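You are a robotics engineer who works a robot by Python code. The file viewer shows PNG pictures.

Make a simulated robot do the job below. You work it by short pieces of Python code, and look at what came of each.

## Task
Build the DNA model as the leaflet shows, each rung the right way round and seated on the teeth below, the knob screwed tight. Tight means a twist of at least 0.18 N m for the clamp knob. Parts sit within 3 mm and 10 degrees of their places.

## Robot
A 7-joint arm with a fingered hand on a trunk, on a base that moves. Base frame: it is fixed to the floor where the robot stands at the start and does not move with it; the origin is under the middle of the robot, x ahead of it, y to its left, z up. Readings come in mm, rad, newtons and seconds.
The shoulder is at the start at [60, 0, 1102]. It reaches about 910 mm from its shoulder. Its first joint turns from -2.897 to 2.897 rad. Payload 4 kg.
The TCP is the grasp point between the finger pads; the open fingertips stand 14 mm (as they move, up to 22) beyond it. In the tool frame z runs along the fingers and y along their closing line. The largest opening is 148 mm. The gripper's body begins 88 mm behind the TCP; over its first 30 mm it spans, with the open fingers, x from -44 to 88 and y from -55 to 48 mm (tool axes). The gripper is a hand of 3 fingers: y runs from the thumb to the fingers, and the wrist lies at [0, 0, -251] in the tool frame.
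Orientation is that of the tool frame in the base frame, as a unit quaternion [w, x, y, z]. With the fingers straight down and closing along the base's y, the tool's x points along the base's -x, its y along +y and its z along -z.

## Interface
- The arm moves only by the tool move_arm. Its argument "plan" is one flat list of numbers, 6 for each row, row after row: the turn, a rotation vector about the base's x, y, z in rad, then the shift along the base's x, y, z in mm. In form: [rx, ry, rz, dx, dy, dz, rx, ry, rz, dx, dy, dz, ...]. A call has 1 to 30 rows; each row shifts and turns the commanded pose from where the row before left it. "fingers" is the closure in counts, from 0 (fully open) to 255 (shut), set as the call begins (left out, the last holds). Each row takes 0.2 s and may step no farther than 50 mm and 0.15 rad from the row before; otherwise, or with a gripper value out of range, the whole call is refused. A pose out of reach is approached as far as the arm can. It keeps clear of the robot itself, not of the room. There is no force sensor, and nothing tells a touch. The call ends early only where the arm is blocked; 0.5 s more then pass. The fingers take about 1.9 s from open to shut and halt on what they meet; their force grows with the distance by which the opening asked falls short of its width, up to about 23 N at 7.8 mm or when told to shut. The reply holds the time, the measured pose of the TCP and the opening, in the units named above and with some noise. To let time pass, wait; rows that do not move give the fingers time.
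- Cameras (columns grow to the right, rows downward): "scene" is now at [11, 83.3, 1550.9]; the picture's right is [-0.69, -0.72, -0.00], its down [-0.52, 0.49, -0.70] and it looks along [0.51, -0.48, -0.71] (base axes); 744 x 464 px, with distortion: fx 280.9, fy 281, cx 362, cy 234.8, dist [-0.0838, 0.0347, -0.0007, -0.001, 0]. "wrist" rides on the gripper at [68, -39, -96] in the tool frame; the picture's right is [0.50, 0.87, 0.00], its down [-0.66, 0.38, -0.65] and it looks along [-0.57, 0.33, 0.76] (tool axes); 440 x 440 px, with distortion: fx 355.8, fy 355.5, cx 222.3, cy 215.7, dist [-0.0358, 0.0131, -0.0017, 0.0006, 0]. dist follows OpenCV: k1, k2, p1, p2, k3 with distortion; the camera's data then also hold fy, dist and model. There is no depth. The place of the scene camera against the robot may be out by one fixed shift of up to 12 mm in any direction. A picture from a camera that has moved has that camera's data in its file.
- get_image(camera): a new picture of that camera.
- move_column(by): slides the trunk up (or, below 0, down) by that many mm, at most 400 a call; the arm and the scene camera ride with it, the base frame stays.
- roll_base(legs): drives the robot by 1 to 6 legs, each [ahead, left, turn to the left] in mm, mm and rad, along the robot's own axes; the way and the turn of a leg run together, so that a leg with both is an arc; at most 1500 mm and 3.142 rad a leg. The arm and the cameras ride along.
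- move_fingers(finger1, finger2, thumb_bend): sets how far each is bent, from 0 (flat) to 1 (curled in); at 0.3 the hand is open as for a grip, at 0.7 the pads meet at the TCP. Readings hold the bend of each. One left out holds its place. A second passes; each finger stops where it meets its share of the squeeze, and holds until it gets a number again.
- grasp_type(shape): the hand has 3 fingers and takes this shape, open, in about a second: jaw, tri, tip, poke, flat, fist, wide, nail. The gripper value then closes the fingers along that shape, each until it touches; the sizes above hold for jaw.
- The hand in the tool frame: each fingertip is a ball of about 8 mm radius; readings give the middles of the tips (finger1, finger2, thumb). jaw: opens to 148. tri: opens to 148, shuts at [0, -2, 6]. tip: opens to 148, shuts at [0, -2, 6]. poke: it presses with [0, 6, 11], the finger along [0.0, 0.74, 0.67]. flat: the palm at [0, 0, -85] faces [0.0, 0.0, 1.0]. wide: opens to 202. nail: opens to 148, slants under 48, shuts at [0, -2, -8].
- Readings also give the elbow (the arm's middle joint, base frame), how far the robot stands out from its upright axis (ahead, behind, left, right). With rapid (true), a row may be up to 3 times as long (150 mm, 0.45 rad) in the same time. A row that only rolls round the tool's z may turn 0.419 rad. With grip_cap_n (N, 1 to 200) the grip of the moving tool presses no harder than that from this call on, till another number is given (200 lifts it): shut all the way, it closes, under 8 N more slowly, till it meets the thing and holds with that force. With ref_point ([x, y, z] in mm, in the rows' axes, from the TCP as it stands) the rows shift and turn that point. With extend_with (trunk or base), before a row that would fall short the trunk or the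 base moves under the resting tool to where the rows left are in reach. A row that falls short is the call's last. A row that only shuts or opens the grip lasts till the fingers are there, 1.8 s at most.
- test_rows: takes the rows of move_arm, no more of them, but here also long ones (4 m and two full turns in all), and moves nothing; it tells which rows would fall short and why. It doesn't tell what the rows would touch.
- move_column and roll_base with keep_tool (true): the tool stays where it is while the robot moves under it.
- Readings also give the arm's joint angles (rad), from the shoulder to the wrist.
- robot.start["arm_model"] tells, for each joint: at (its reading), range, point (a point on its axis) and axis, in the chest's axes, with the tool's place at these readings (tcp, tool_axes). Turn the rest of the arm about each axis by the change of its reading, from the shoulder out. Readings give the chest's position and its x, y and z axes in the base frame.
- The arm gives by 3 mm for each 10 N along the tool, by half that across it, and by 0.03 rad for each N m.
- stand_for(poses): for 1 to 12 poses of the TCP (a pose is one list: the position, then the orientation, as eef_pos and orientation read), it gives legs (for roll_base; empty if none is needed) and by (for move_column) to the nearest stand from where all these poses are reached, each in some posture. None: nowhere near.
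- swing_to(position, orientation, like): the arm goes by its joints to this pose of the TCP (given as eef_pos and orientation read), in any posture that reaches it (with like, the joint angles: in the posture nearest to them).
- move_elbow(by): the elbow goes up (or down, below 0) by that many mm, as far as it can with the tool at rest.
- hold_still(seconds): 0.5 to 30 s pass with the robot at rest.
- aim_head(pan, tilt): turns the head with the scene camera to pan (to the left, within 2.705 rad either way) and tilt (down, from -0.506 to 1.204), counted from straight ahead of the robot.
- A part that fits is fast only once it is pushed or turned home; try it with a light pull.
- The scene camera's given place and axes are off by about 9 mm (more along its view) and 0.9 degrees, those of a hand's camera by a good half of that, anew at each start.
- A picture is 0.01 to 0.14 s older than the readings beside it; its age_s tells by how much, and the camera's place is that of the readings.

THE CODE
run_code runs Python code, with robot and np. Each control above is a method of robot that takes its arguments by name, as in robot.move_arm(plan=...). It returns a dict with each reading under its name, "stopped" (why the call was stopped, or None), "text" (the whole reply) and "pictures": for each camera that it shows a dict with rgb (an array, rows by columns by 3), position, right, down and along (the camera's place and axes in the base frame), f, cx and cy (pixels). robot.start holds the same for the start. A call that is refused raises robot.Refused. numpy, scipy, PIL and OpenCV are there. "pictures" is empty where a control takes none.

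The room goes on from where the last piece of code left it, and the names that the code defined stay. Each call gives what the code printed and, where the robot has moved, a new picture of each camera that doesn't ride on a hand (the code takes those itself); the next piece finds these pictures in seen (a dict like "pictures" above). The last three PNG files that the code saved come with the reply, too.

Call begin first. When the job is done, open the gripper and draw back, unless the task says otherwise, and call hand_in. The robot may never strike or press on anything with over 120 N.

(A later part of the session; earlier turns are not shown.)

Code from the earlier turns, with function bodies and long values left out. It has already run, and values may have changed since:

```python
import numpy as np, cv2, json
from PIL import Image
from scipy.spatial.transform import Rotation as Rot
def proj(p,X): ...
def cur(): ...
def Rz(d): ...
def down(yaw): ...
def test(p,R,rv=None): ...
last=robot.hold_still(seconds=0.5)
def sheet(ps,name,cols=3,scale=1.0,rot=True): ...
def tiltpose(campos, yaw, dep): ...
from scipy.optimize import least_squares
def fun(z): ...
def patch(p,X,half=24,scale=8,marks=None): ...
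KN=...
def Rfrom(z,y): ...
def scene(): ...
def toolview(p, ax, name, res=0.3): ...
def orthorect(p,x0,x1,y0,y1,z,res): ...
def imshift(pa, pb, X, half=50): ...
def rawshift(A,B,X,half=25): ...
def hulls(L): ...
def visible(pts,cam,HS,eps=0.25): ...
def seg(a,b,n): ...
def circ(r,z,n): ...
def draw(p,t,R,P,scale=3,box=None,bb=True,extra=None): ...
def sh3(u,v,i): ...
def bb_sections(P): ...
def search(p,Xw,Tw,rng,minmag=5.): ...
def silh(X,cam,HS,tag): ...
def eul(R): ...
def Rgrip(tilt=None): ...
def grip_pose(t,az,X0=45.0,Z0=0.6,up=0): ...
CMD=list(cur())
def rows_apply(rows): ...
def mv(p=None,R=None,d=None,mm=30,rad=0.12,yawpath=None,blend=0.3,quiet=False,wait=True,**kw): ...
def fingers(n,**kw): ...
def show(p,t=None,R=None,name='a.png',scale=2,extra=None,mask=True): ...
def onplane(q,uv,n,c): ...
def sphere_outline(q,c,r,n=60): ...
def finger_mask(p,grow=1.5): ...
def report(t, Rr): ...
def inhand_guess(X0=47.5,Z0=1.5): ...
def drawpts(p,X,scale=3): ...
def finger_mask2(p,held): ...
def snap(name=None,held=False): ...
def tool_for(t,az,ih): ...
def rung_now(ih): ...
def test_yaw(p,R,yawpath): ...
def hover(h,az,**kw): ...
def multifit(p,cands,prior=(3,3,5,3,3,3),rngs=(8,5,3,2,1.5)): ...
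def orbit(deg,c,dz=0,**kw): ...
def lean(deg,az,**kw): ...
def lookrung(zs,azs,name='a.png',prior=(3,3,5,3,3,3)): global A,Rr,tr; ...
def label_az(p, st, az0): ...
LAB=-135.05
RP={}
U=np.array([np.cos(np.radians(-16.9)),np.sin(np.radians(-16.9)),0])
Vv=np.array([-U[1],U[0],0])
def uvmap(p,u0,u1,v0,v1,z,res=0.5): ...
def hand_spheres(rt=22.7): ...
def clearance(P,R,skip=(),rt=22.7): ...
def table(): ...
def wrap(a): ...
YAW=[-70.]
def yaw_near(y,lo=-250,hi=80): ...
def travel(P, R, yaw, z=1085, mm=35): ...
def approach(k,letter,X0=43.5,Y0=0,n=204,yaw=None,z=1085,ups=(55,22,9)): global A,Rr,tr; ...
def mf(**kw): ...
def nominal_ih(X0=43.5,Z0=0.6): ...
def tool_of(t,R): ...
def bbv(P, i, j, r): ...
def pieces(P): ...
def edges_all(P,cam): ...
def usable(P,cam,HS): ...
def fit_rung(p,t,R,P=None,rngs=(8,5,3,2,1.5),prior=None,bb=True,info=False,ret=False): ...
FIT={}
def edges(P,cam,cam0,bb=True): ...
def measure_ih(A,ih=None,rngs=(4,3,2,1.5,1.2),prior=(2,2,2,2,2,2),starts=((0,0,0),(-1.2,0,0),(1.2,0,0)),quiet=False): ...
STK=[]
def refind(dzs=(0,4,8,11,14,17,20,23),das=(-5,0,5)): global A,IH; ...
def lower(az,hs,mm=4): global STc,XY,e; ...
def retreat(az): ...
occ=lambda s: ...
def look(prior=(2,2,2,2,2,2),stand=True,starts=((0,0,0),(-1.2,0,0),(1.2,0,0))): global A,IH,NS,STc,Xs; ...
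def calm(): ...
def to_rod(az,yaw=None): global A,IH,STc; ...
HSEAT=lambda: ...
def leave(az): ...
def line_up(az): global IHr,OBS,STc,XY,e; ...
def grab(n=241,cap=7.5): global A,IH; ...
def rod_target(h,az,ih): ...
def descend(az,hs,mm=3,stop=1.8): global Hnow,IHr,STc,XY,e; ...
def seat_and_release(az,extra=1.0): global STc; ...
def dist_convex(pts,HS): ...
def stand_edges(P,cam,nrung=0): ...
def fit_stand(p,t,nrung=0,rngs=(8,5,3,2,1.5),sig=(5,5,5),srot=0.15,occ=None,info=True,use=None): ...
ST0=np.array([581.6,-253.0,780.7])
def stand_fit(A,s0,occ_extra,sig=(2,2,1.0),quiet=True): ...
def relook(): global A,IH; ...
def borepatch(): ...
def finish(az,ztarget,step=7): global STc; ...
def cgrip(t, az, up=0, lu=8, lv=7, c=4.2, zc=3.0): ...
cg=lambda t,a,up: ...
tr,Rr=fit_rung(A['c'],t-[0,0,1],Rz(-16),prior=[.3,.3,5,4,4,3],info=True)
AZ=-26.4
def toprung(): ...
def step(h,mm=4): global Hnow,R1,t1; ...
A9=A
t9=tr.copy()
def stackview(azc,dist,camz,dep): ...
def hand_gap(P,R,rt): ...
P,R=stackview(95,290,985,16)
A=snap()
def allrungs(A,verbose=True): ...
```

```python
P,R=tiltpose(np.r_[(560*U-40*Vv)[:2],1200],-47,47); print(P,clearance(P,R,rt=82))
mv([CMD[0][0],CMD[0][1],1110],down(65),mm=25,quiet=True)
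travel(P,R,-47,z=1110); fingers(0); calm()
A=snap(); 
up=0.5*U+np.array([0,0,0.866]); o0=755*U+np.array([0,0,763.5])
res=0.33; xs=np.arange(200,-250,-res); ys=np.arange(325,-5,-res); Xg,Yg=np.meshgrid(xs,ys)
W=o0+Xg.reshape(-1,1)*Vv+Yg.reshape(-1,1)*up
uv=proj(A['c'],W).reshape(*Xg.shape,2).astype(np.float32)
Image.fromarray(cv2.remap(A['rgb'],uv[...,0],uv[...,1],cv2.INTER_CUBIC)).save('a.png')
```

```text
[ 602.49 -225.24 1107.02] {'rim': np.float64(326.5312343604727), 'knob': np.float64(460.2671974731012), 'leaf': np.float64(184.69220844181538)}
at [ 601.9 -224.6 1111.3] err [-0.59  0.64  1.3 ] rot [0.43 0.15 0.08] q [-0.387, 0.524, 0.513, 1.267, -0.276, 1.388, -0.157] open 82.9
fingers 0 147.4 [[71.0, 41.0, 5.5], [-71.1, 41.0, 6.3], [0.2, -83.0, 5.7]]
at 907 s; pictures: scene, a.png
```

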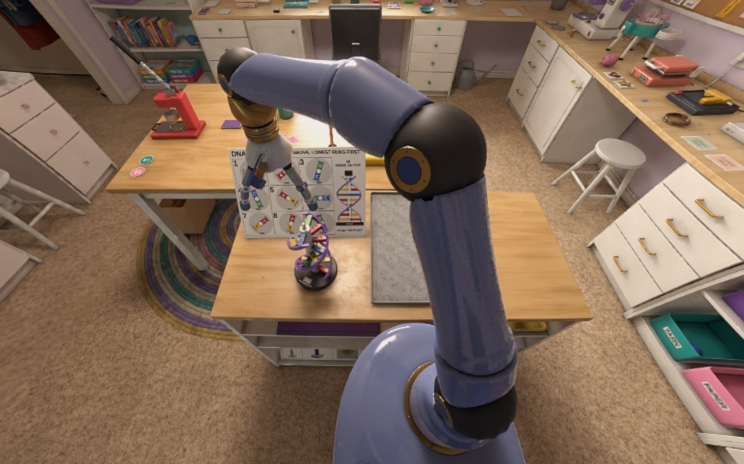

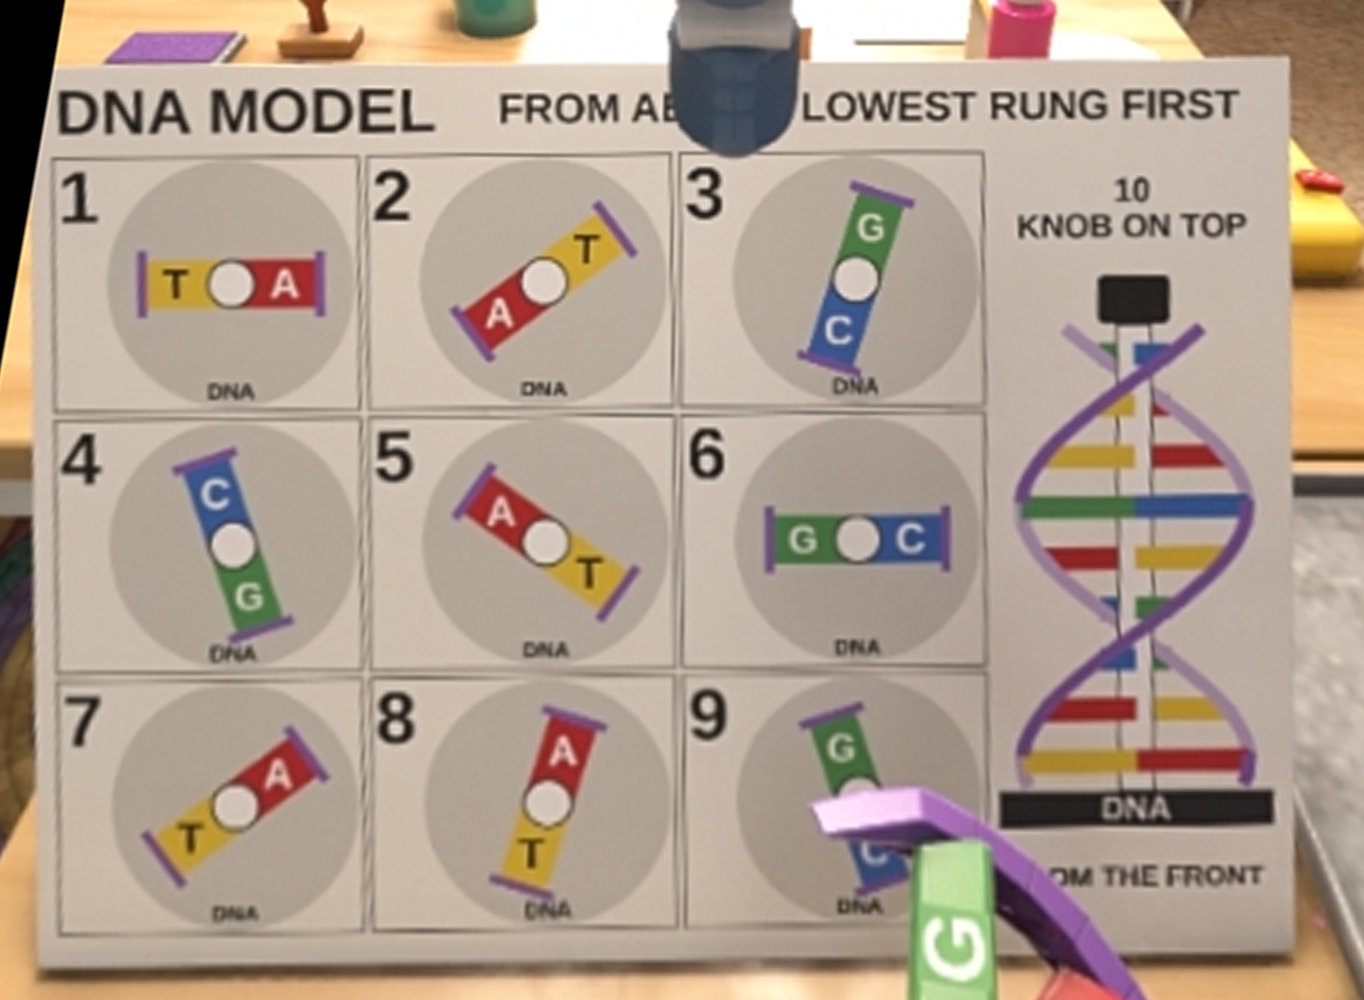

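```python
fingers(128)
yk=25
P=np.r_[KN[:2],850.]; R=down(yk)
travel(P,R,yk,z=1100); mv(P,R,mm=30); calm()
K1=snap()
P2,R2=tiltpose(np.r_[KN[:2]-170*np.array([np.cos(np.radians(55)),np.sin(np.radians(55))]),860],yk,30)
print(P2,clearance(P2,R2,rt=45),P2+R2.apply([0,0,-251]))
Image.fromarray(patch(K1['c'],KN-[0,0,10],half=55,scale=8)).save('a.png'); show(K1,name='b.png',mask=False)
```

```text
fingers 128 73.8 [[38.0, 22.0, 5.7], [-38.9, 22.2, 6.9], [-0.6, -44.9, 6.0]]
at [ 453.5 -635.7 1100.8] err [-0.43 -0.41  0.8 ] rot [ 0.02 -0.11 -0.04] q [0.55, 0.108, 0.316, 1.833, -0.038, 1.204, -2.519] open 73.7
at [ 455.8 -635.9  850.7] err [ 1.87 -0.61  0.7 ] rot [ 0.02 -0.11 -0.04] q [0.476, 0.56, 0.257, 2.115, -0.293, 0.496, -2.297] open 73.8
[ 417.17 -688.23  795.04] {'rim': np.float64(12.145081495582605), 'knob': np.float64(9.721792132071627), 'leaf': np.float64(239.40943834642883)} [ 369.85 -755.65 1032.14]
at 916 s; pictures: scene, a.png, b.png
```

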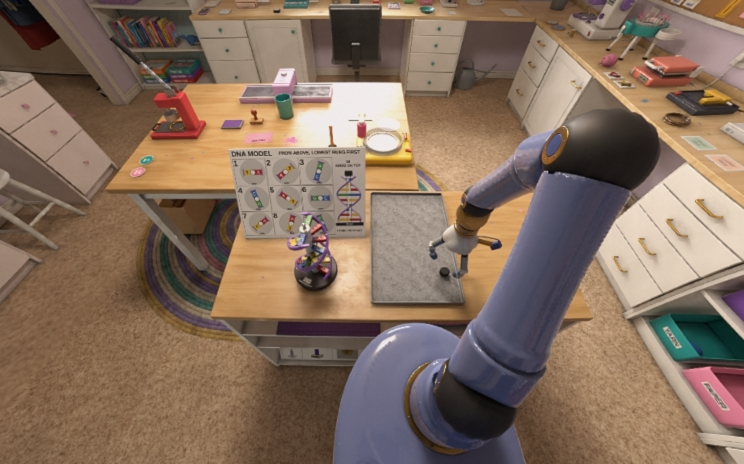

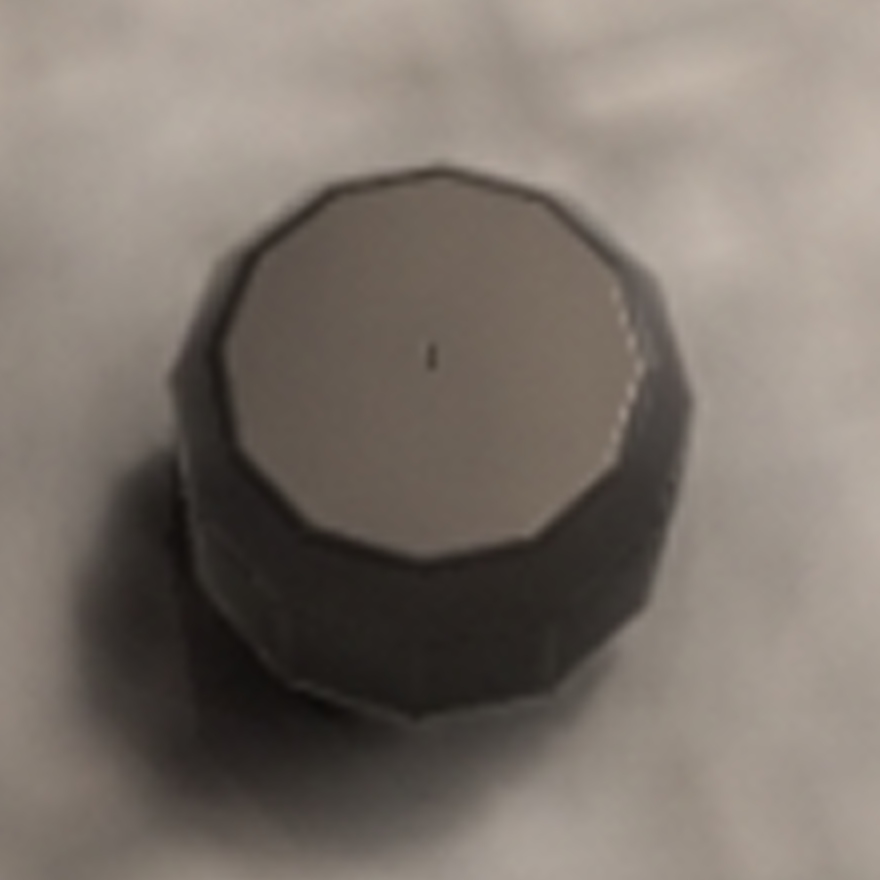

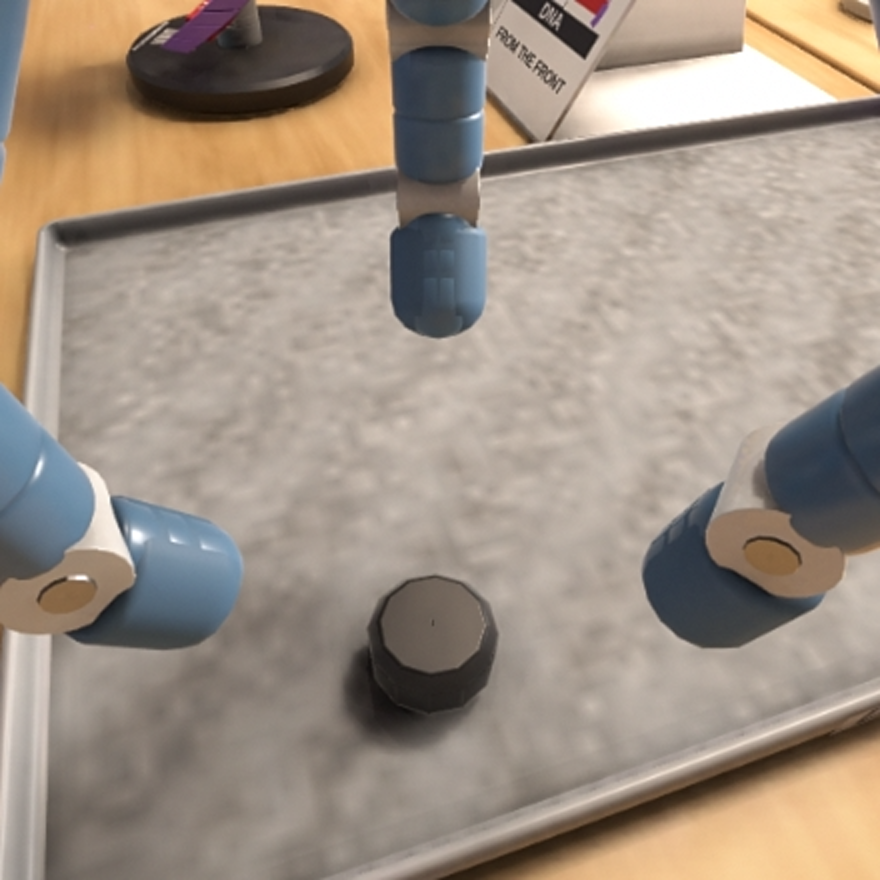

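```python
P2,R2=tiltpose(np.r_[KN[:2]-190*np.array([np.cos(np.radians(55)),np.sin(np.radians(55))]),845],yk,15)
print(P2,clearance(P2,R2,rt=45),P2+R2.apply([0,0,-251]))
mv(P2+[0,0,35],R2,mm=20,quiet=True); mv(P2,R2,mm=10); calm()
K2=snap(); Image.fromarray(patch(K2['c'],KN-[0,0,10],half=55,scale=8)).save('a.png')
```

```text
[ 413.29 -693.8   809.57] {'rim': np.float64(20.482981779254025), 'knob': np.float64(37.469793792147044), 'leaf': np.float64(254.8111375780132)} [ 332.33 -809.15 1017.28]
at [ 414.2 -692.9  807.2] err [ 0.91  0.9  -2.37] rot [-0.2  -0.19 -0.07] q [1.429, 1.075, 0.838, 1.927, -0.316, 0.684, -2.84] open 73.8
at 920 s; pictures: scene, a.png
```

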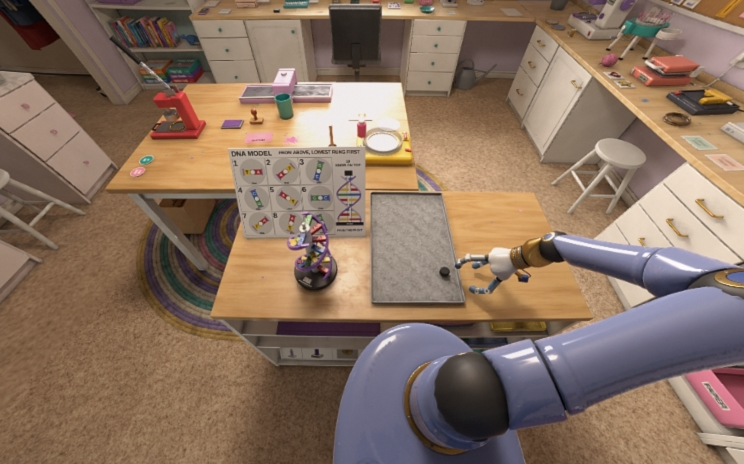

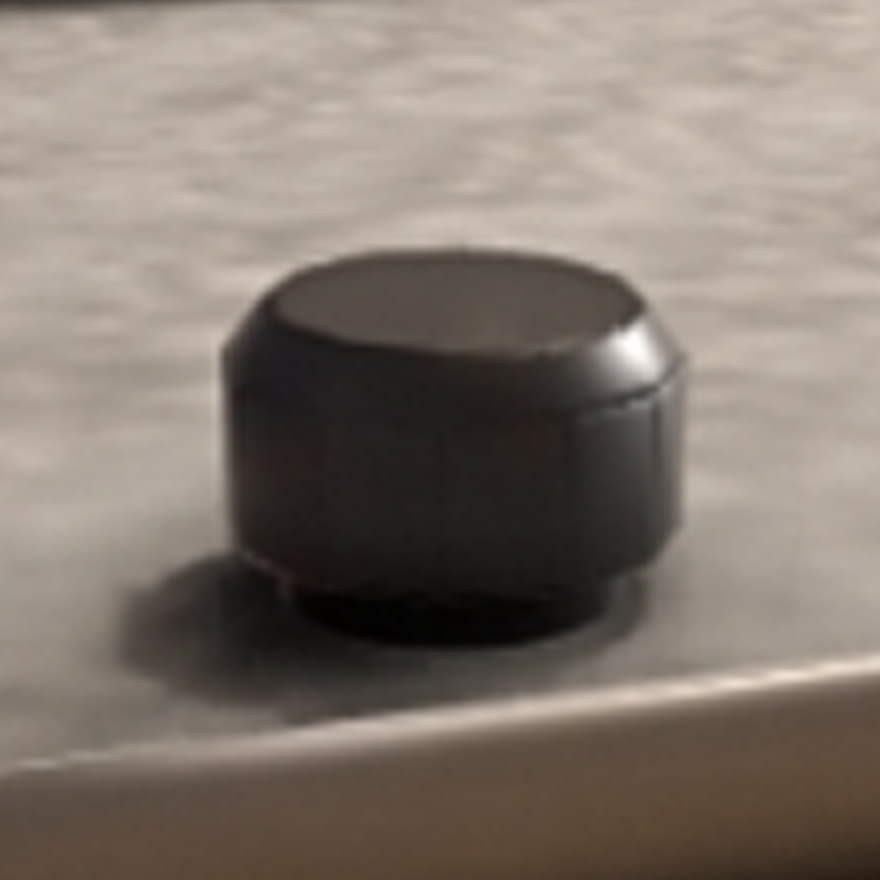

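```python
mv(P2+[0,0,40],R2,mm=15,quiet=True); mv(np.r_[KN[:2],850.],down(yk),mm=15,quiet=True); mv(np.r_[KN[:2],812.],down(yk),mm=10); calm()
K3=snap()
KP=dict(Rt=12.3,Rk=15.3,z1=-3.6,z2=-16.0,Rb=11.0,z3=-21.0)
def knob_edges(K,cam,boss=True,inner=True):
    # knob frame: origin in the middle of the top face
    a=np.radians(np.arange(13)*30.); u=np.c_[np.cos(a),np.sin(a),0*a]
    rings=[u*K['Rt'],u*K['Rk']+[0,0,K['z1']],u*K['Rk']+[0,0,K['z2']]]
    def front(p0,p1,p2): return np.cross(p1-p0,p2-p0)@(cam-p0)>0
    ch=[front(rings[1][i],rings[1][i+1],rings[0][i]) for i in range(12)]; sd=[front(rings[2][i],rings[2][i+1],rings[1][i]) for i in range(12)]
    X=[];T=[]
    def add(p,q,n):
        s=(np.arange(n)+0.5)/n*0.8+0.1
        for k in s: X.append(p+(q-p)*k); T.append((q-p)/np.linalg.norm(q-p))
    for i in range(12):
        if inner or not ch[i]: add(rings[0][i],rings[0][i+1],5)
        if ch[i]!=sd[i]: add(rings[1][i],rings[1][i+1],5)
        if sd[i]: add(rings[2][i],rings[2][i+1],5)
        if ch[i]!=ch[i-1]: add(rings[0][i],rings[1][i],3)
        if sd[i]!=sd[i-1]: add(rings[1][i],rings[2][i],8)
    if boss:
        for b in np.radians(np.arange(0,360,8)):
            p=np.array([K['Rb']*np.cos(b),K['Rb']*np.sin(b),K['z3']])
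            if p[:2]@(cam-p)[:2]<=0: continue
            x=p+(cam-p)*(K['z2']-K['z3'])/(cam[2]-K['z3'])
            if np.hypot(*x[:2])>K['Rk']+0.5: X.append(p); T.append([-np.sin(b),np.cos(b),0])
    return np.array(X),np.array(T)
def fit_knob(p,t,R,K=None,rngs=(8,5,3,2,1.5),prior=(.3,.3,15,5,5,5),inner=True):
    K=K or KP; x=np.zeros(6); sg=np.array(prior,float); t=np.array(t,float)
    pose=lambda x:(t+x[3:],R*Rot.from_rotvec(np.radians(x[:3])))
    for rng in rngs:
        t1,R1=pose(x); X,Tn=knob_edges(K,R1.inv().apply(p['position']-t1),inner=inner)
        q,nn,ok,mag=search(p,t1+R1.apply(X),R1.apply(Tn),rng); X,q,nn=X[ok],q[ok],nn[ok]; w=np.clip(mag[ok]/15,0.3,1); sc=max(0.3,rng/5)
        def f(x):
            t1,R1=pose(x); e=((proj(p,t1+R1.apply(X))-q)*nn).sum(1)/sc
            return np.r_[w*np.sign(e)*np.sqrt(np.log1p(e**2))*0.7,x/sg]
        x=least_squares(f,x).x
    t1,R1=pose(x); e=((proj(p,t1+R1.apply(X))-q)*nn).sum(1); FIT['good']=int((abs(e)<0.5).sum()); FIT['n']=len(e); FIT['med']=np.median(abs(e))
    return t1,R1
def best_knob(p,t,R,spins=(0,7.5,15,22.5),**kw):
    b=None
    for s in spins:
        t1,R1=fit_knob(p,t,R*Rz(s),**kw)
        if b is None or FIT['good']>b[0]: b=(FIT['good'],FIT['n'],t1,R1)
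    FIT['good'],FIT['n']=b[:2]; return b[2],b[3]
def kshow(p,t,R,half=70,scale=4,extra=None):
    X,_=knob_edges(KP,R.inv().apply(p['position']-t)); M=t+R.apply(X)
    if extra is not None: M=np.vstack([M,extra])
    return patch(p,t+R.apply([0,0,-10]),half=half,scale=scale,marks=M)
KF=[]
for k in (K1,K2,K3):
    t,R=best_knob(k['c'],KN,Rz(0),prior=(.3,.3,15,3,3,2)); KF.append((t,R)); print(t,eul(R),FIT)
Image.fromarray(np.hstack([kshow(k['c'],*f,half=60) for k,f in zip((K1,K2,K3),KF)])).save('a.png')
```

```text
at [ 452.  -636.2  811.5] err [-1.93 -0.91 -0.5 ] rot [-0.16  0.2   0.18] q [0.7, 0.728, 0.522, 2.108, -0.768, 0.503, -1.895] open 73.8
[ 453.56 -635.05  786.92] [-8.59 -0.04 -0.15] {'n': 136, 'inl': np.float64(0.634453781512605), 'good': 99, 'med': np.float64(0.17397772867551342)}
[ 452.98 -638.11  787.3 ] [23.18 -0.13 -0.  ] {'n': 129, 'inl': np.float64(0.634453781512605), 'good': 105, 'med': np.float64(0.20735182159632803)}
[ 453.9  -636.57  788.08] [-8.79 -0.14  0.25] {'n': 134, 'inl': np.float64(0.634453781512605), 'good': 87, 'med': np.float64(0.3013920911848611)}
at 926 s; pictures: scene, a.png
```

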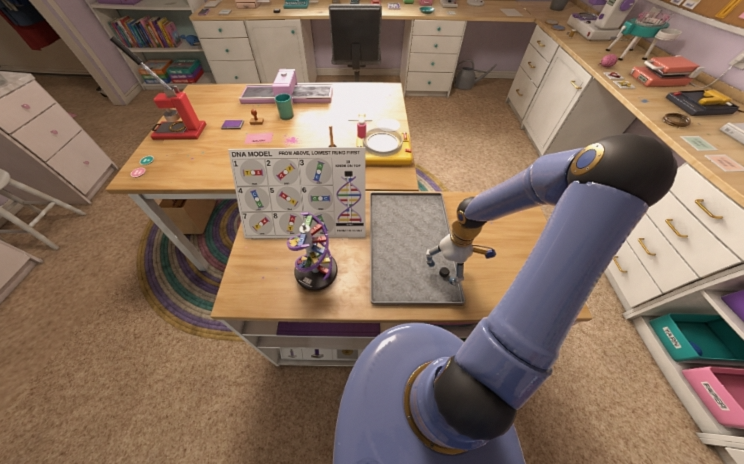

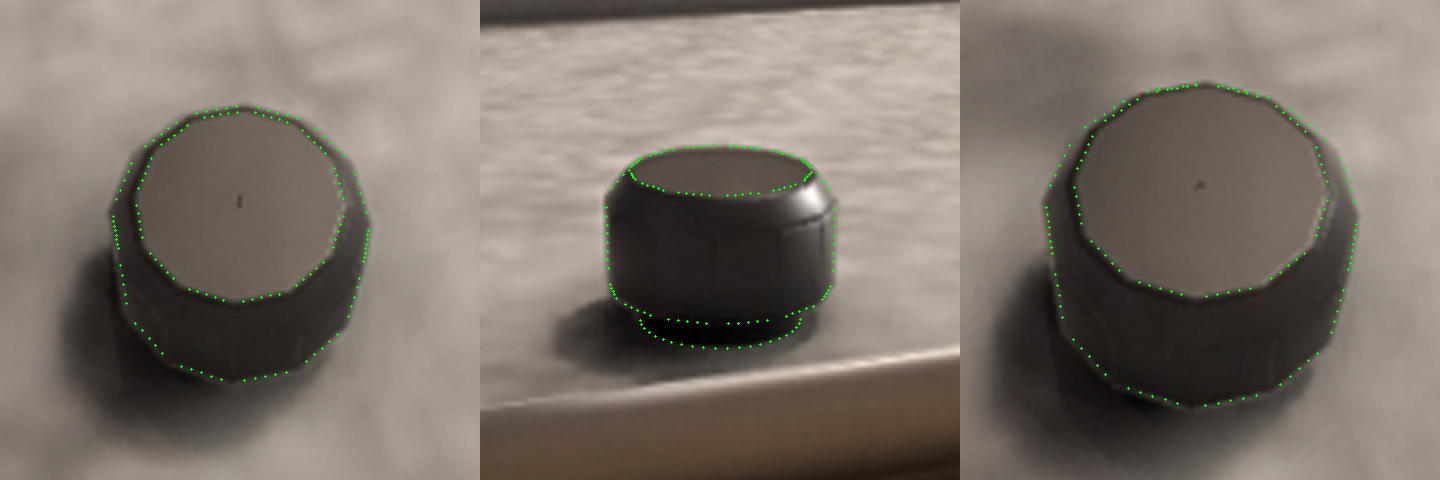

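```python
def knob_params(views,fits,K):
    keys=list(K); k0=np.array([K[k] for k in keys]); n=len(views)
    x=np.r_[k0,np.mean([f[0] for f in fits],0),-8.5,np.zeros(3*n)]
    x[10:]=np.concatenate([f[0]-x[6:9] for f in fits])
    for rng in (2,1.5,1.2):
        D=[]; Kc=dict(zip(keys,x[:6]))
        for i,p in enumerate(views):
            t=x[6:9]+x[10+3*i:13+3*i]; R=Rz(x[9]); cam=R.inv().apply(p['position']-t)
            X,Tn=knob_edges(Kc,cam); J=[]
            for k in keys:
                K2_=dict(Kc); K2_[k]+=1e-4; X2,_=knob_edges(K2_,cam); J.append((X2-X)/1e-4)
            q,nn,ok,mag=search(p,t+R.apply(X),R.apply(Tn),rng); D.append((X[ok],np.array(J)[:,ok],q[ok],nn[ok],np.clip(mag[ok]/15,0.3,1)))
        xb=x.copy()
        def f(x):
            r=[x[10:]/0.8,[(x[8]+x[5]-764.5)/0.8]]
            for i,(X,J,q,nn,w) in enumerate(D):
                Xn=X+np.tensordot(x[:6]-xb[:6],J,1); e=((proj(views[i],x[6:9]+x[10+3*i:13+3*i]+Rz(x[9]).apply(Xn))-q)*nn).sum(1)/0.3
                r.append(w*np.sign(e)*np.sqrt(np.log1p(e**2))*0.7)
            return np.concatenate(r)
        x=least_squares(f,x).x
    return dict(zip(keys,x[:6])),x[6:9],x[9],x[10:].reshape(-1,3)
KP,KT,KS,dd=knob_params([k['c'] for k in (K1,K2,K3)],KF,KP); print(KP,KT,KS,dd)
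Image.fromarray(np.hstack([kshow(k['c'],KT+d,Rz(KS),half=60) for k,d in zip((K1,K2,K3),dd)])).save('a.png')
```

```text
{'Rt': np.float64(12.733562850310726), 'Rk': np.float64(15.785759632388844), 'z1': np.float64(-4.95034147081399), 'z2': np.float64(-16.047836149851104), 'Rb': np.float64(11.080275397445456), 'z3': np.float64(-21.274973581094734)} [ 454.65 -634.85  785.89] -8.427027239794622 [[-0.61  0.7  -0.15]
 [ 0.37 -0.41  0.34]
 [ 0.24 -0.29 -0.09]]
at 926 s; pictures: a.png
```

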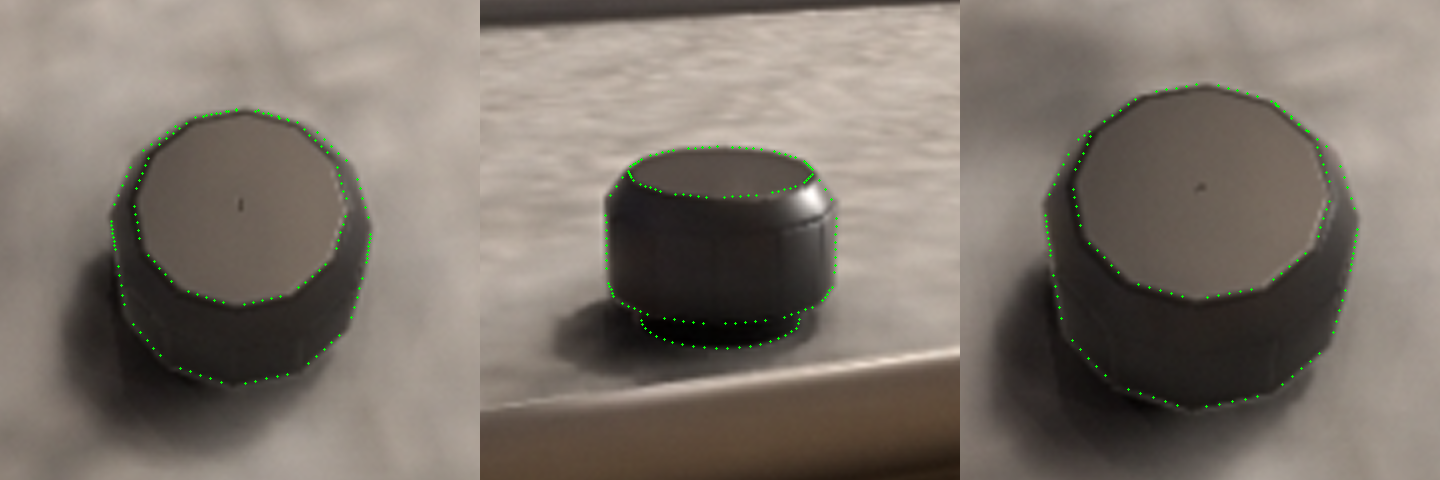

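```python
yk=6.6; fingers(170,grip_cap_n=8); t=KT.copy(); R=Rz(KS)
for up in (16,0,0):
    mv(t+[0,0,-10.3+6+up],down(yk),mm=6,blend=0,quiet=True); calm(); YAW[0]=yk
    A=snap(); t1,R=fit_knob(A['c'],t,R,prior=(.3,.3,5,3,3,1.5),rngs=(5,3,2,1.5)); t=0.4*t+0.6*t1
    print(t1,eul(R),FIT['good'],FIT['n'],'in tool',CMD[1].inv().apply(t1-CMD[0]))
Image.fromarray(kshow(A['c'],t1,R,half=150,scale=3)).save('a.png')
```

```text
fingers 170 48.9 [[28.6, 16.5, 5.9], [-28.1, 16.1, 6.5], [0.4, -33.6, 5.7]]
[ 455.92 -633.69  785.02] [-8.55 -0.15  0.08] 95 126 in tool [-1.39  1.01 12.57]
[ 454.68 -634.83  784.25] [-7.97 -0.25  0.27] 79 117 in tool [ 0.8  -0.59 -3.18]
[ 454.53 -634.26  784.76] [-7.71 -0.32  0.39] 81 111 in tool [ 0.41  0.35 -4.37]
at 933 s; pictures: scene, a.png
```

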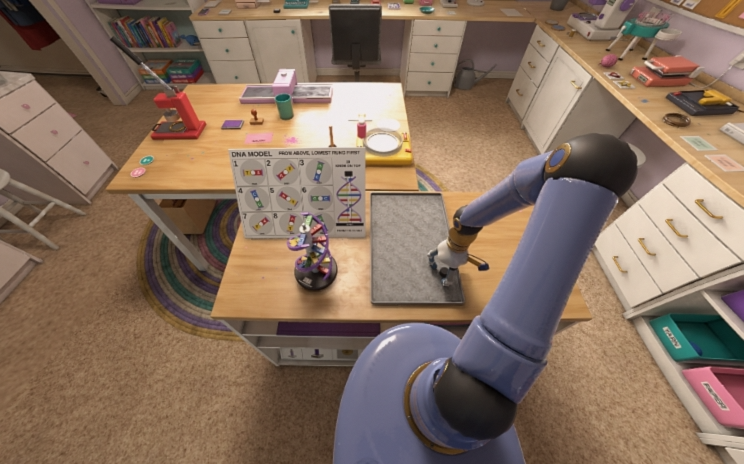

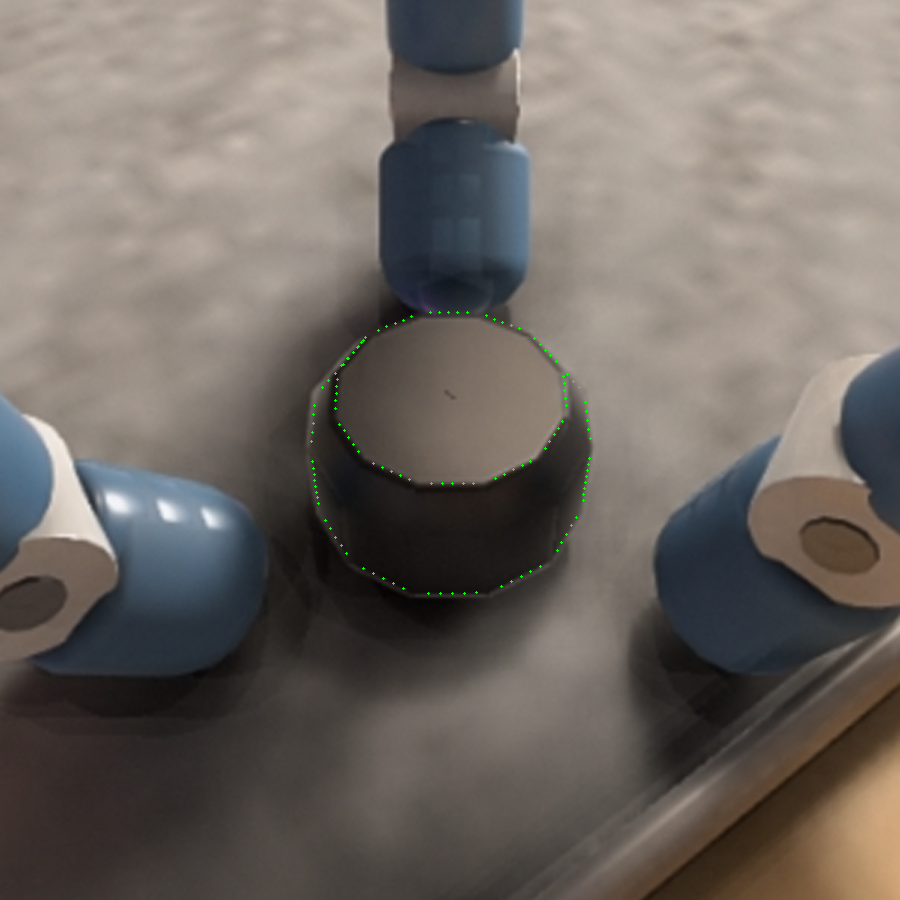

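```python
KH=(CMD[1].inv().apply(t1-CMD[0]),CMD[1].inv()*R)
def kmeas(prior=(2,2,3,2,2,2),spins=(0,),quiet=False):
    global A,KH
    A=snap(held=True); KH=best_knob(A['tool'],*KH,spins=spins,prior=prior,rngs=(4,3,2,1.5,1.2))
    ax=KH[1].apply([0,0,-1]); bot=KH[0]+KH[1].apply([0,0,KP['z3']])
    if not quiet: print(' knob top',KH[0],'bottom',bot,'tilt',np.degrees(ax[:2]),'spin',round(np.degrees(np.arctan2(*KH[1].apply([1,0,0])[1::-1])),1),FIT['good'],FIT['n'],'open',last['opening'])
    return kshow(A['tool'],*KH,half=100,scale=3)
fingers(222,grip_cap_n=8); calm(); i1=kmeas()
mv(d=[0,0,30],mm=6,quiet=True); calm(); i2=kmeas()
Image.fromarray(np.hstack([i1,i2])).save('a.png')
```

```text
fingers 222 27.9 [[18.5, 10.7, 6.1], [-18.3, 10.2, 4.8], [0.4, -21.1, 6.2]]
 knob top [-0.21  0.88 -5.1 ] bottom [ 0.47  1.18 16.17] tilt [1.81 0.81] spin -165.8 68 88 open 27.9
 knob top [-0.84  1.05 -4.32] bottom [-0.39  1.64 16.95] tilt [1.19 1.59] spin -167.5 68 97 open 28.2
at 938 s; pictures: scene, a.png
```

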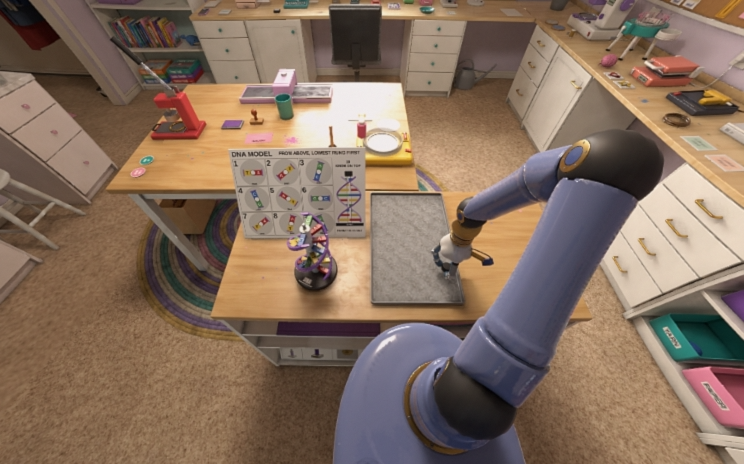

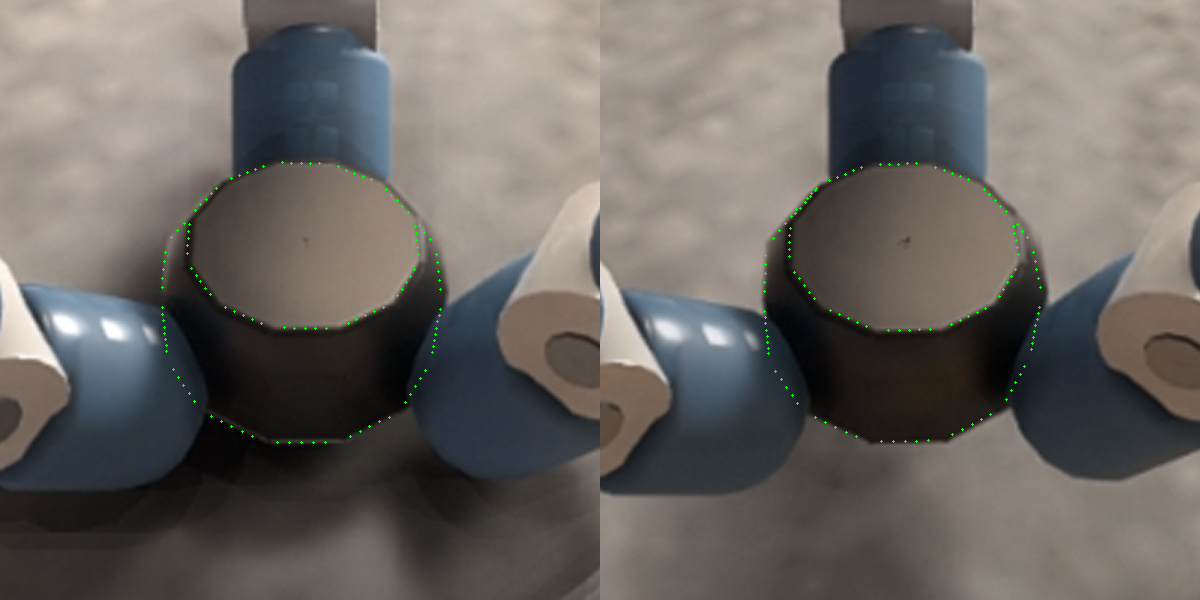

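```python
ROD2=np.array([581.8,-252.5,1006.5])
def rodlook(quiet=False):
    global A,T9,R9
    A=snap(held=False); c=dict(A['c']); m=c['mask'].copy()
    q=proj(c,CMD[0]+CMD[1].apply([[17.5*np.cos(a),17.5*np.sin(a),z] for a in np.arange(0,6.3,0.3) for z in(-5,14)]))
    cv2.fillConvexPoly(m,cv2.convexHull(np.round(q).astype(np.int32)),int(m.max())); c['mask']=m
    T9,R9=fit_rung(c,np.r_[ROD2[:2],977.6],Rz(STK[-1][1]),prior=[.3,.3,3,3,3,1],rngs=(6,4,3,2,1.5))
    if not quiet: print(' rung9',T9,eul(R9),FIT['good'],FIT['n'],'in tool',CMD[1].inv().apply(T9-CMD[0]))
    return c
ims=[]
for i,y in enumerate((-100,-10,80)):
    P=np.r_[ROD2[:2],1062]
    if i==0: travel(P,down(y),y,z=1085,mm=28); mv(P,down(y),mm=8,blend=0)
    else: mv(P,down(y),yawpath=y-YAW[0],rad=0.14,blend=0); YAW[0]=y
    calm(); c=rodlook(); ims.append(show(c,T9,R9,None,extra=T9+np.array([[0,0,28.5]]),mask=False)[280:880,170:710]); globals()['RV%d'%i]=(c,T9,R9)
Image.fromarray(np.hstack(ims)).save('a.png')
```

```text
at [ 580.6 -254.  1084.2] err [-1.2 -1.5 -0.8] rot [ 0.22 -0.26 -0.14] q [-0.183, 0.497, 0.698, 1.45, -0.323, 1.307, 0.789] open 28.4
at [ 583.4 -253.4 1061.6] err [ 1.6 -0.9 -0.4] rot [ 0.22 -0.26 -0.14] q [-0.19, 0.518, 0.684, 1.485, -0.335, 1.253, 0.798] open 28.4
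 rung9 [ 579.47 -252.86  976.56] [-26.18  -0.04  -0.03] 196 233 in tool [-0.76 -2.23 85.44]
at [ 582.9 -251.4 1062.6] err [1.1 1.1 0.6] rot [-0.12 -0.1  -0.1 ] q [0.007, 0.648, 1.045, 1.484, -0.569, 1.335, -0.602] open 30.1
 rung9 [ 581.79 -252.19  976.17] [-25.97   0.07   0.02] 221 268 in tool [ 0.06  0.3  85.83]
at [ 583.1 -252.6 1062.5] err [ 1.3 -0.1  0.5] rot [ 0.09  0.07 -0.23] q [0.115, 0.848, 1.363, 1.478, -0.827, 1.477, -2.007] open 28.4
 rung9 [ 579.87 -251.58  976.25] [-26.12  -0.14   0.12] 191 237 in tool [-0.58  2.06 85.75]
at 954 s; pictures: scene, a.png
```

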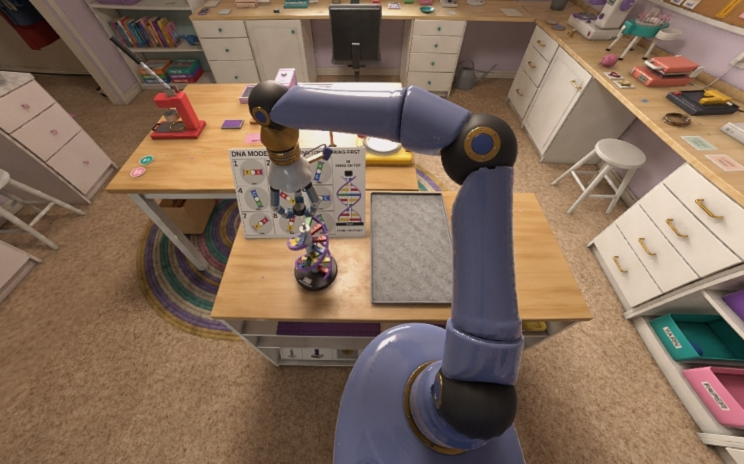

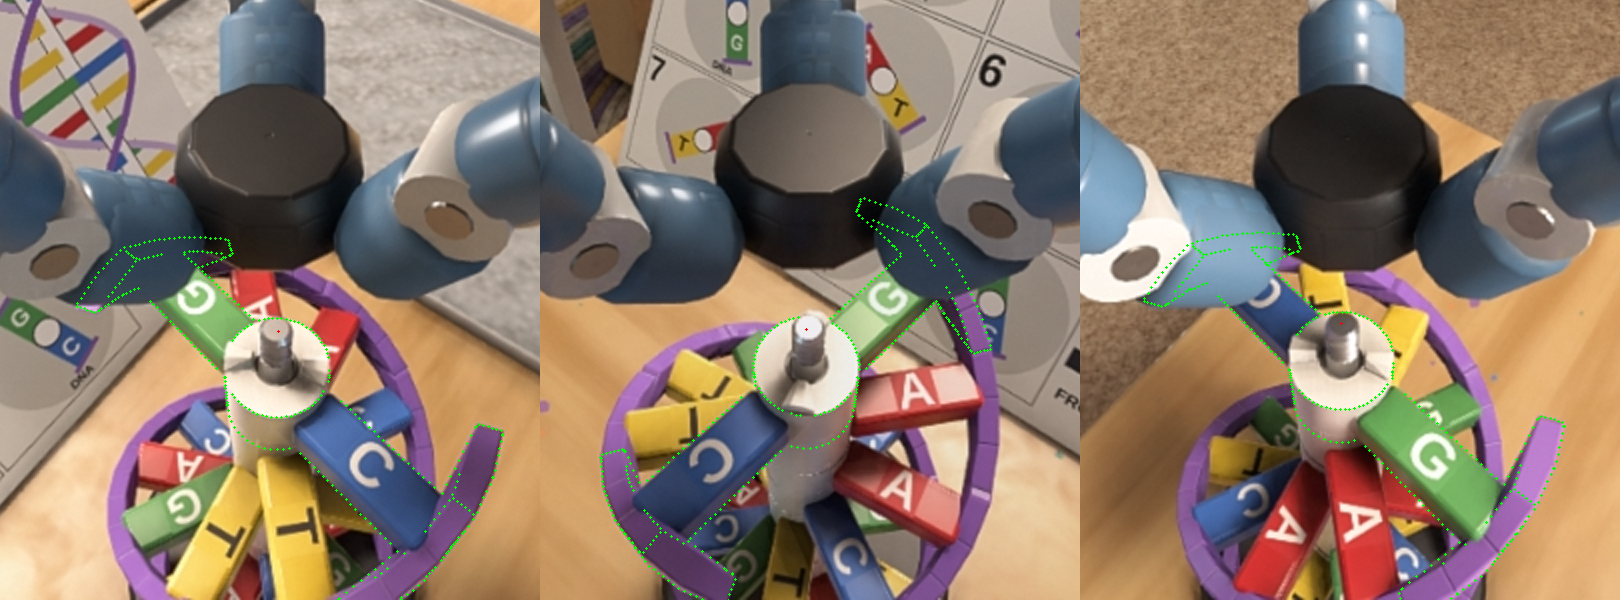

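```python
ROD2=np.array([580.3,-252.1,1005.0]); want=np.array([-0.4,0.7])
Pxy=ROD2[:2]-down(80).apply(np.r_[want+[0.6,0],0])[:2]; ims=[]
for z in (1042,1032,1026):
    mv(np.r_[Pxy,z],down(80),mm=5,blend=0,quiet=True); calm(); c=rodlook()
    it=CMD[1].inv().apply(T9-CMD[0]); er=it[:2]-want; print('   err in tool',er,'gap',it[2]-28.5-16.7,'read',cur()[0]-CMD[0])
    Pxy=Pxy+0.4*CMD[1].apply(np.r_[er,0])[:2]
    ims.append(show(c,T9,R9,None,extra=T9+np.array([[0,0,28.5]]),mask=False)[280:880,170:710])
i1=kmeas()
Image.fromarray(np.hstack(ims)).save('a.png')
```

```text
rung9 [ 579.96 -250.72  977.56] [-26.15  -0.03  -0.05] 145 190 in tool [-1.1   1.27 64.44]
   err in tool [-0.7   0.57] gap 19.237196121942535 read [ 1.78 -0.68 -0.8 ]
 rung9 [ 581.38 -252.04  976.06] [-26.13  -0.07  -0.08] 153 192 in tool [ 0.23 -0.58 55.94]
   err in tool [ 0.63 -1.28] gap 10.743429558702193 read [ 0.45 -0.19  0.9 ]
 rung9 [ 580.53 -250.74  976.4 ] [-26.21  -0.27  -0.06] 161 199 in tool [-1.15  0.99 49.6 ]
   err in tool [-0.75  0.29] gap 4.396675588375789 read [ 1.09 -1.05 -0.3 ]
 knob top [-1.22  0.54 -6.33] bottom [-0.4   0.41 14.93] tilt [ 2.21 -0.35] spin -164.8 59 85 open 29.5
at 960 s; pictures: scene, a.png
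```

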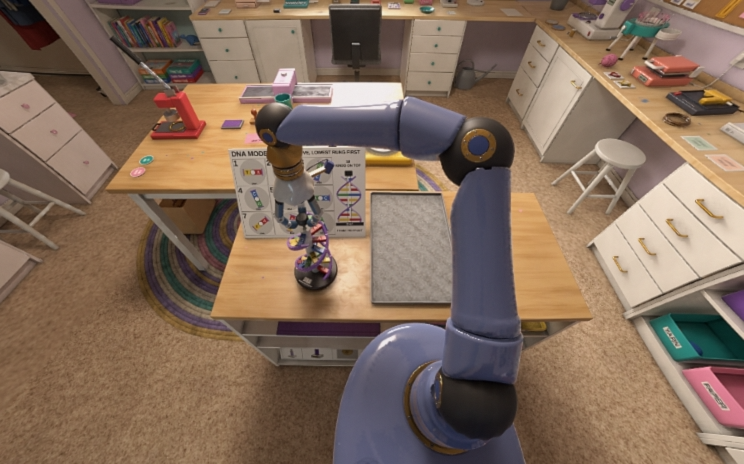

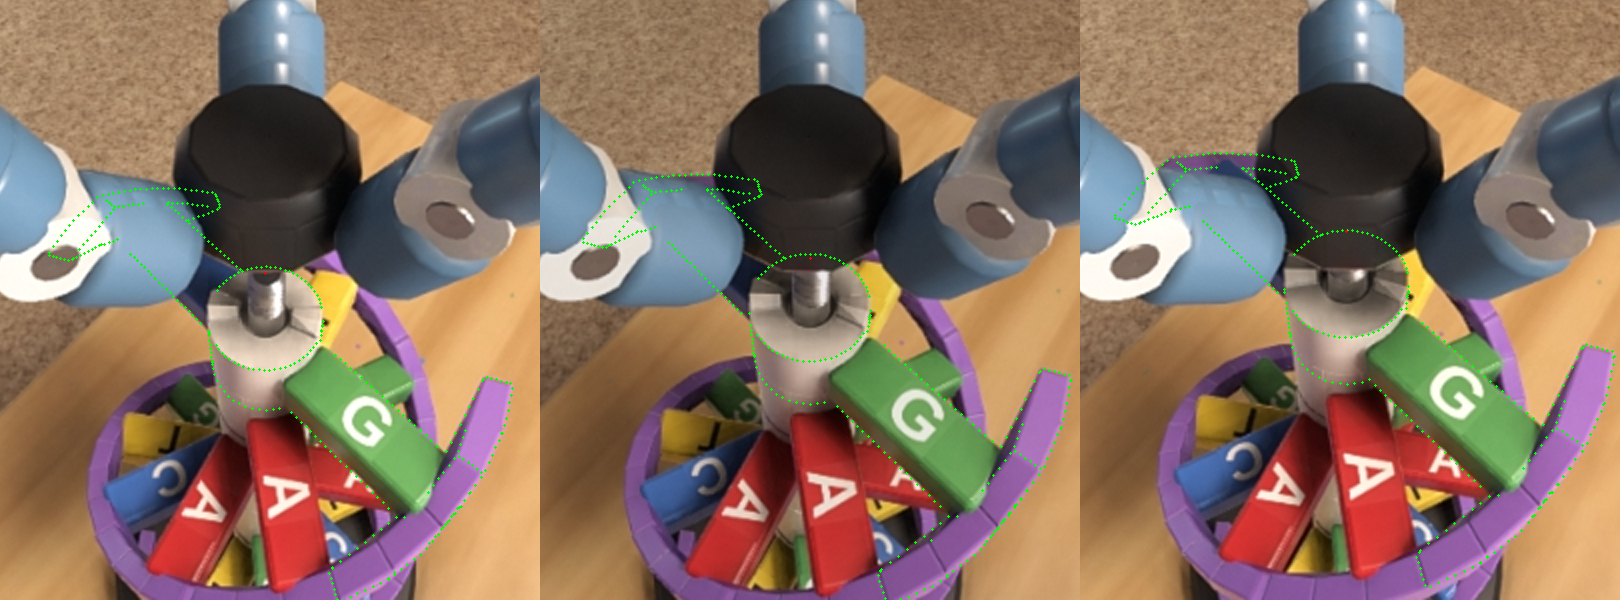

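```python
KH0=(np.array([-0.6,0.8,-4.8]),Rz(-166)*Rot.from_euler('x',180,degrees=True))
def kstate(spins=(0,),prior=(1.5,1.5,4,0.5,0.5,3),z0=None):
    global KH,KHt
    c=rodlook(quiet=True); g=FIT['good']; it=CMD[1].inv().apply(T9-CMD[0])
    q=dict(A['tool']); q['mask']=finger_mask2(A,True)
    b=None
    for dz in (0,-2,2):
        t0=KH0[0].copy(); t0[2]=(KH[0][2] if z0 is None else z0)+dz
        k=best_knob(q,t0,KH0[1],spins=spins,prior=prior,rngs=(3,2,1.5,1.2))
        if b is None or FIT['good']>b[0]: b=(FIT['good'],k)
    KH=b[1]; ax=KH[1].apply([0,0,-1]); spin=np.degrees(np.arctan2(*KH[1].apply([1,0,0])[1::-1]))
    KHt=it[2]-KH[0][2]
    print(f"z {CMD[0][2]:.1f} read {cur()[0][2]:.1f} yaw {YAW[0]:.0f} | rung9 in tool",it,f"az {eul(R9)[0]:.1f} ({g}) | knob",KH[0],'tilt',np.degrees(ax[:2]).round(1),f"spin {spin%30:.1f} ({b[0]}) | knob top over rung {KHt:.1f}")
    X,_=knob_edges(KP,KH[1].inv().apply(q['position']-KH[0]))
    return patch(q,np.array([0,0,16.]),half=110,scale=2,marks=KH[0]+KH[1].apply(X))
ims=[kstate(z0=-4.8)]
for z in (1023,1021,1019,1017):
    mv(np.r_[Pxy,z],down(80),mm=2,blend=0,quiet=True); calm(); ims.append(kstate())
    if KH[0][2]<-7.5: break
sheet(ims,'a.png',3,1,rot=False)
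```

```text
z 1026.0 read 1025.7 yaw 80 | rung9 in tool [-1.13  1.   49.57] az -26.2 (166) | knob [-0.7   0.49 -6.33] tilt [-1.8  0.2] spin 14.9 (64) | knob top over rung 55.9
z 1023.0 read 1023.7 yaw 80 | rung9 in tool [-0.31  1.18 46.32] az -26.2 (168) | knob [-0.77  0.79 -6.11] tilt [ 1.2 -1.3] spin 15.4 (67) | knob top over rung 52.4
z 1021.0 read 1022.6 yaw 80 | rung9 in tool [-1.08  0.19 45.06] az -26.2 (164) | knob [-0.81  0.81 -6.06] tilt [ 1.2 -1.2] spin 15.9 (67) | knob top over rung 51.1
z 1019.0 read 1020.4 yaw 80 | rung9 in tool [-1.04  1.28 43.68] az -26.2 (160) | knob [-0.81  0.83 -6.07] tilt [ 1.3 -1.3] spin 14.9 (65) | knob top over rung 49.7
z 1017.0 read 1017.5 yaw 80 | rung9 in tool [-0.84  0.38 41.26] az -26.2 (156) | knob [-0.85  0.87 -6.01] tilt [ 1.2 -1.4] spin 14.4 (62) | knob top over rung 47.3
at 966 s; pictures: scene, a.png
```

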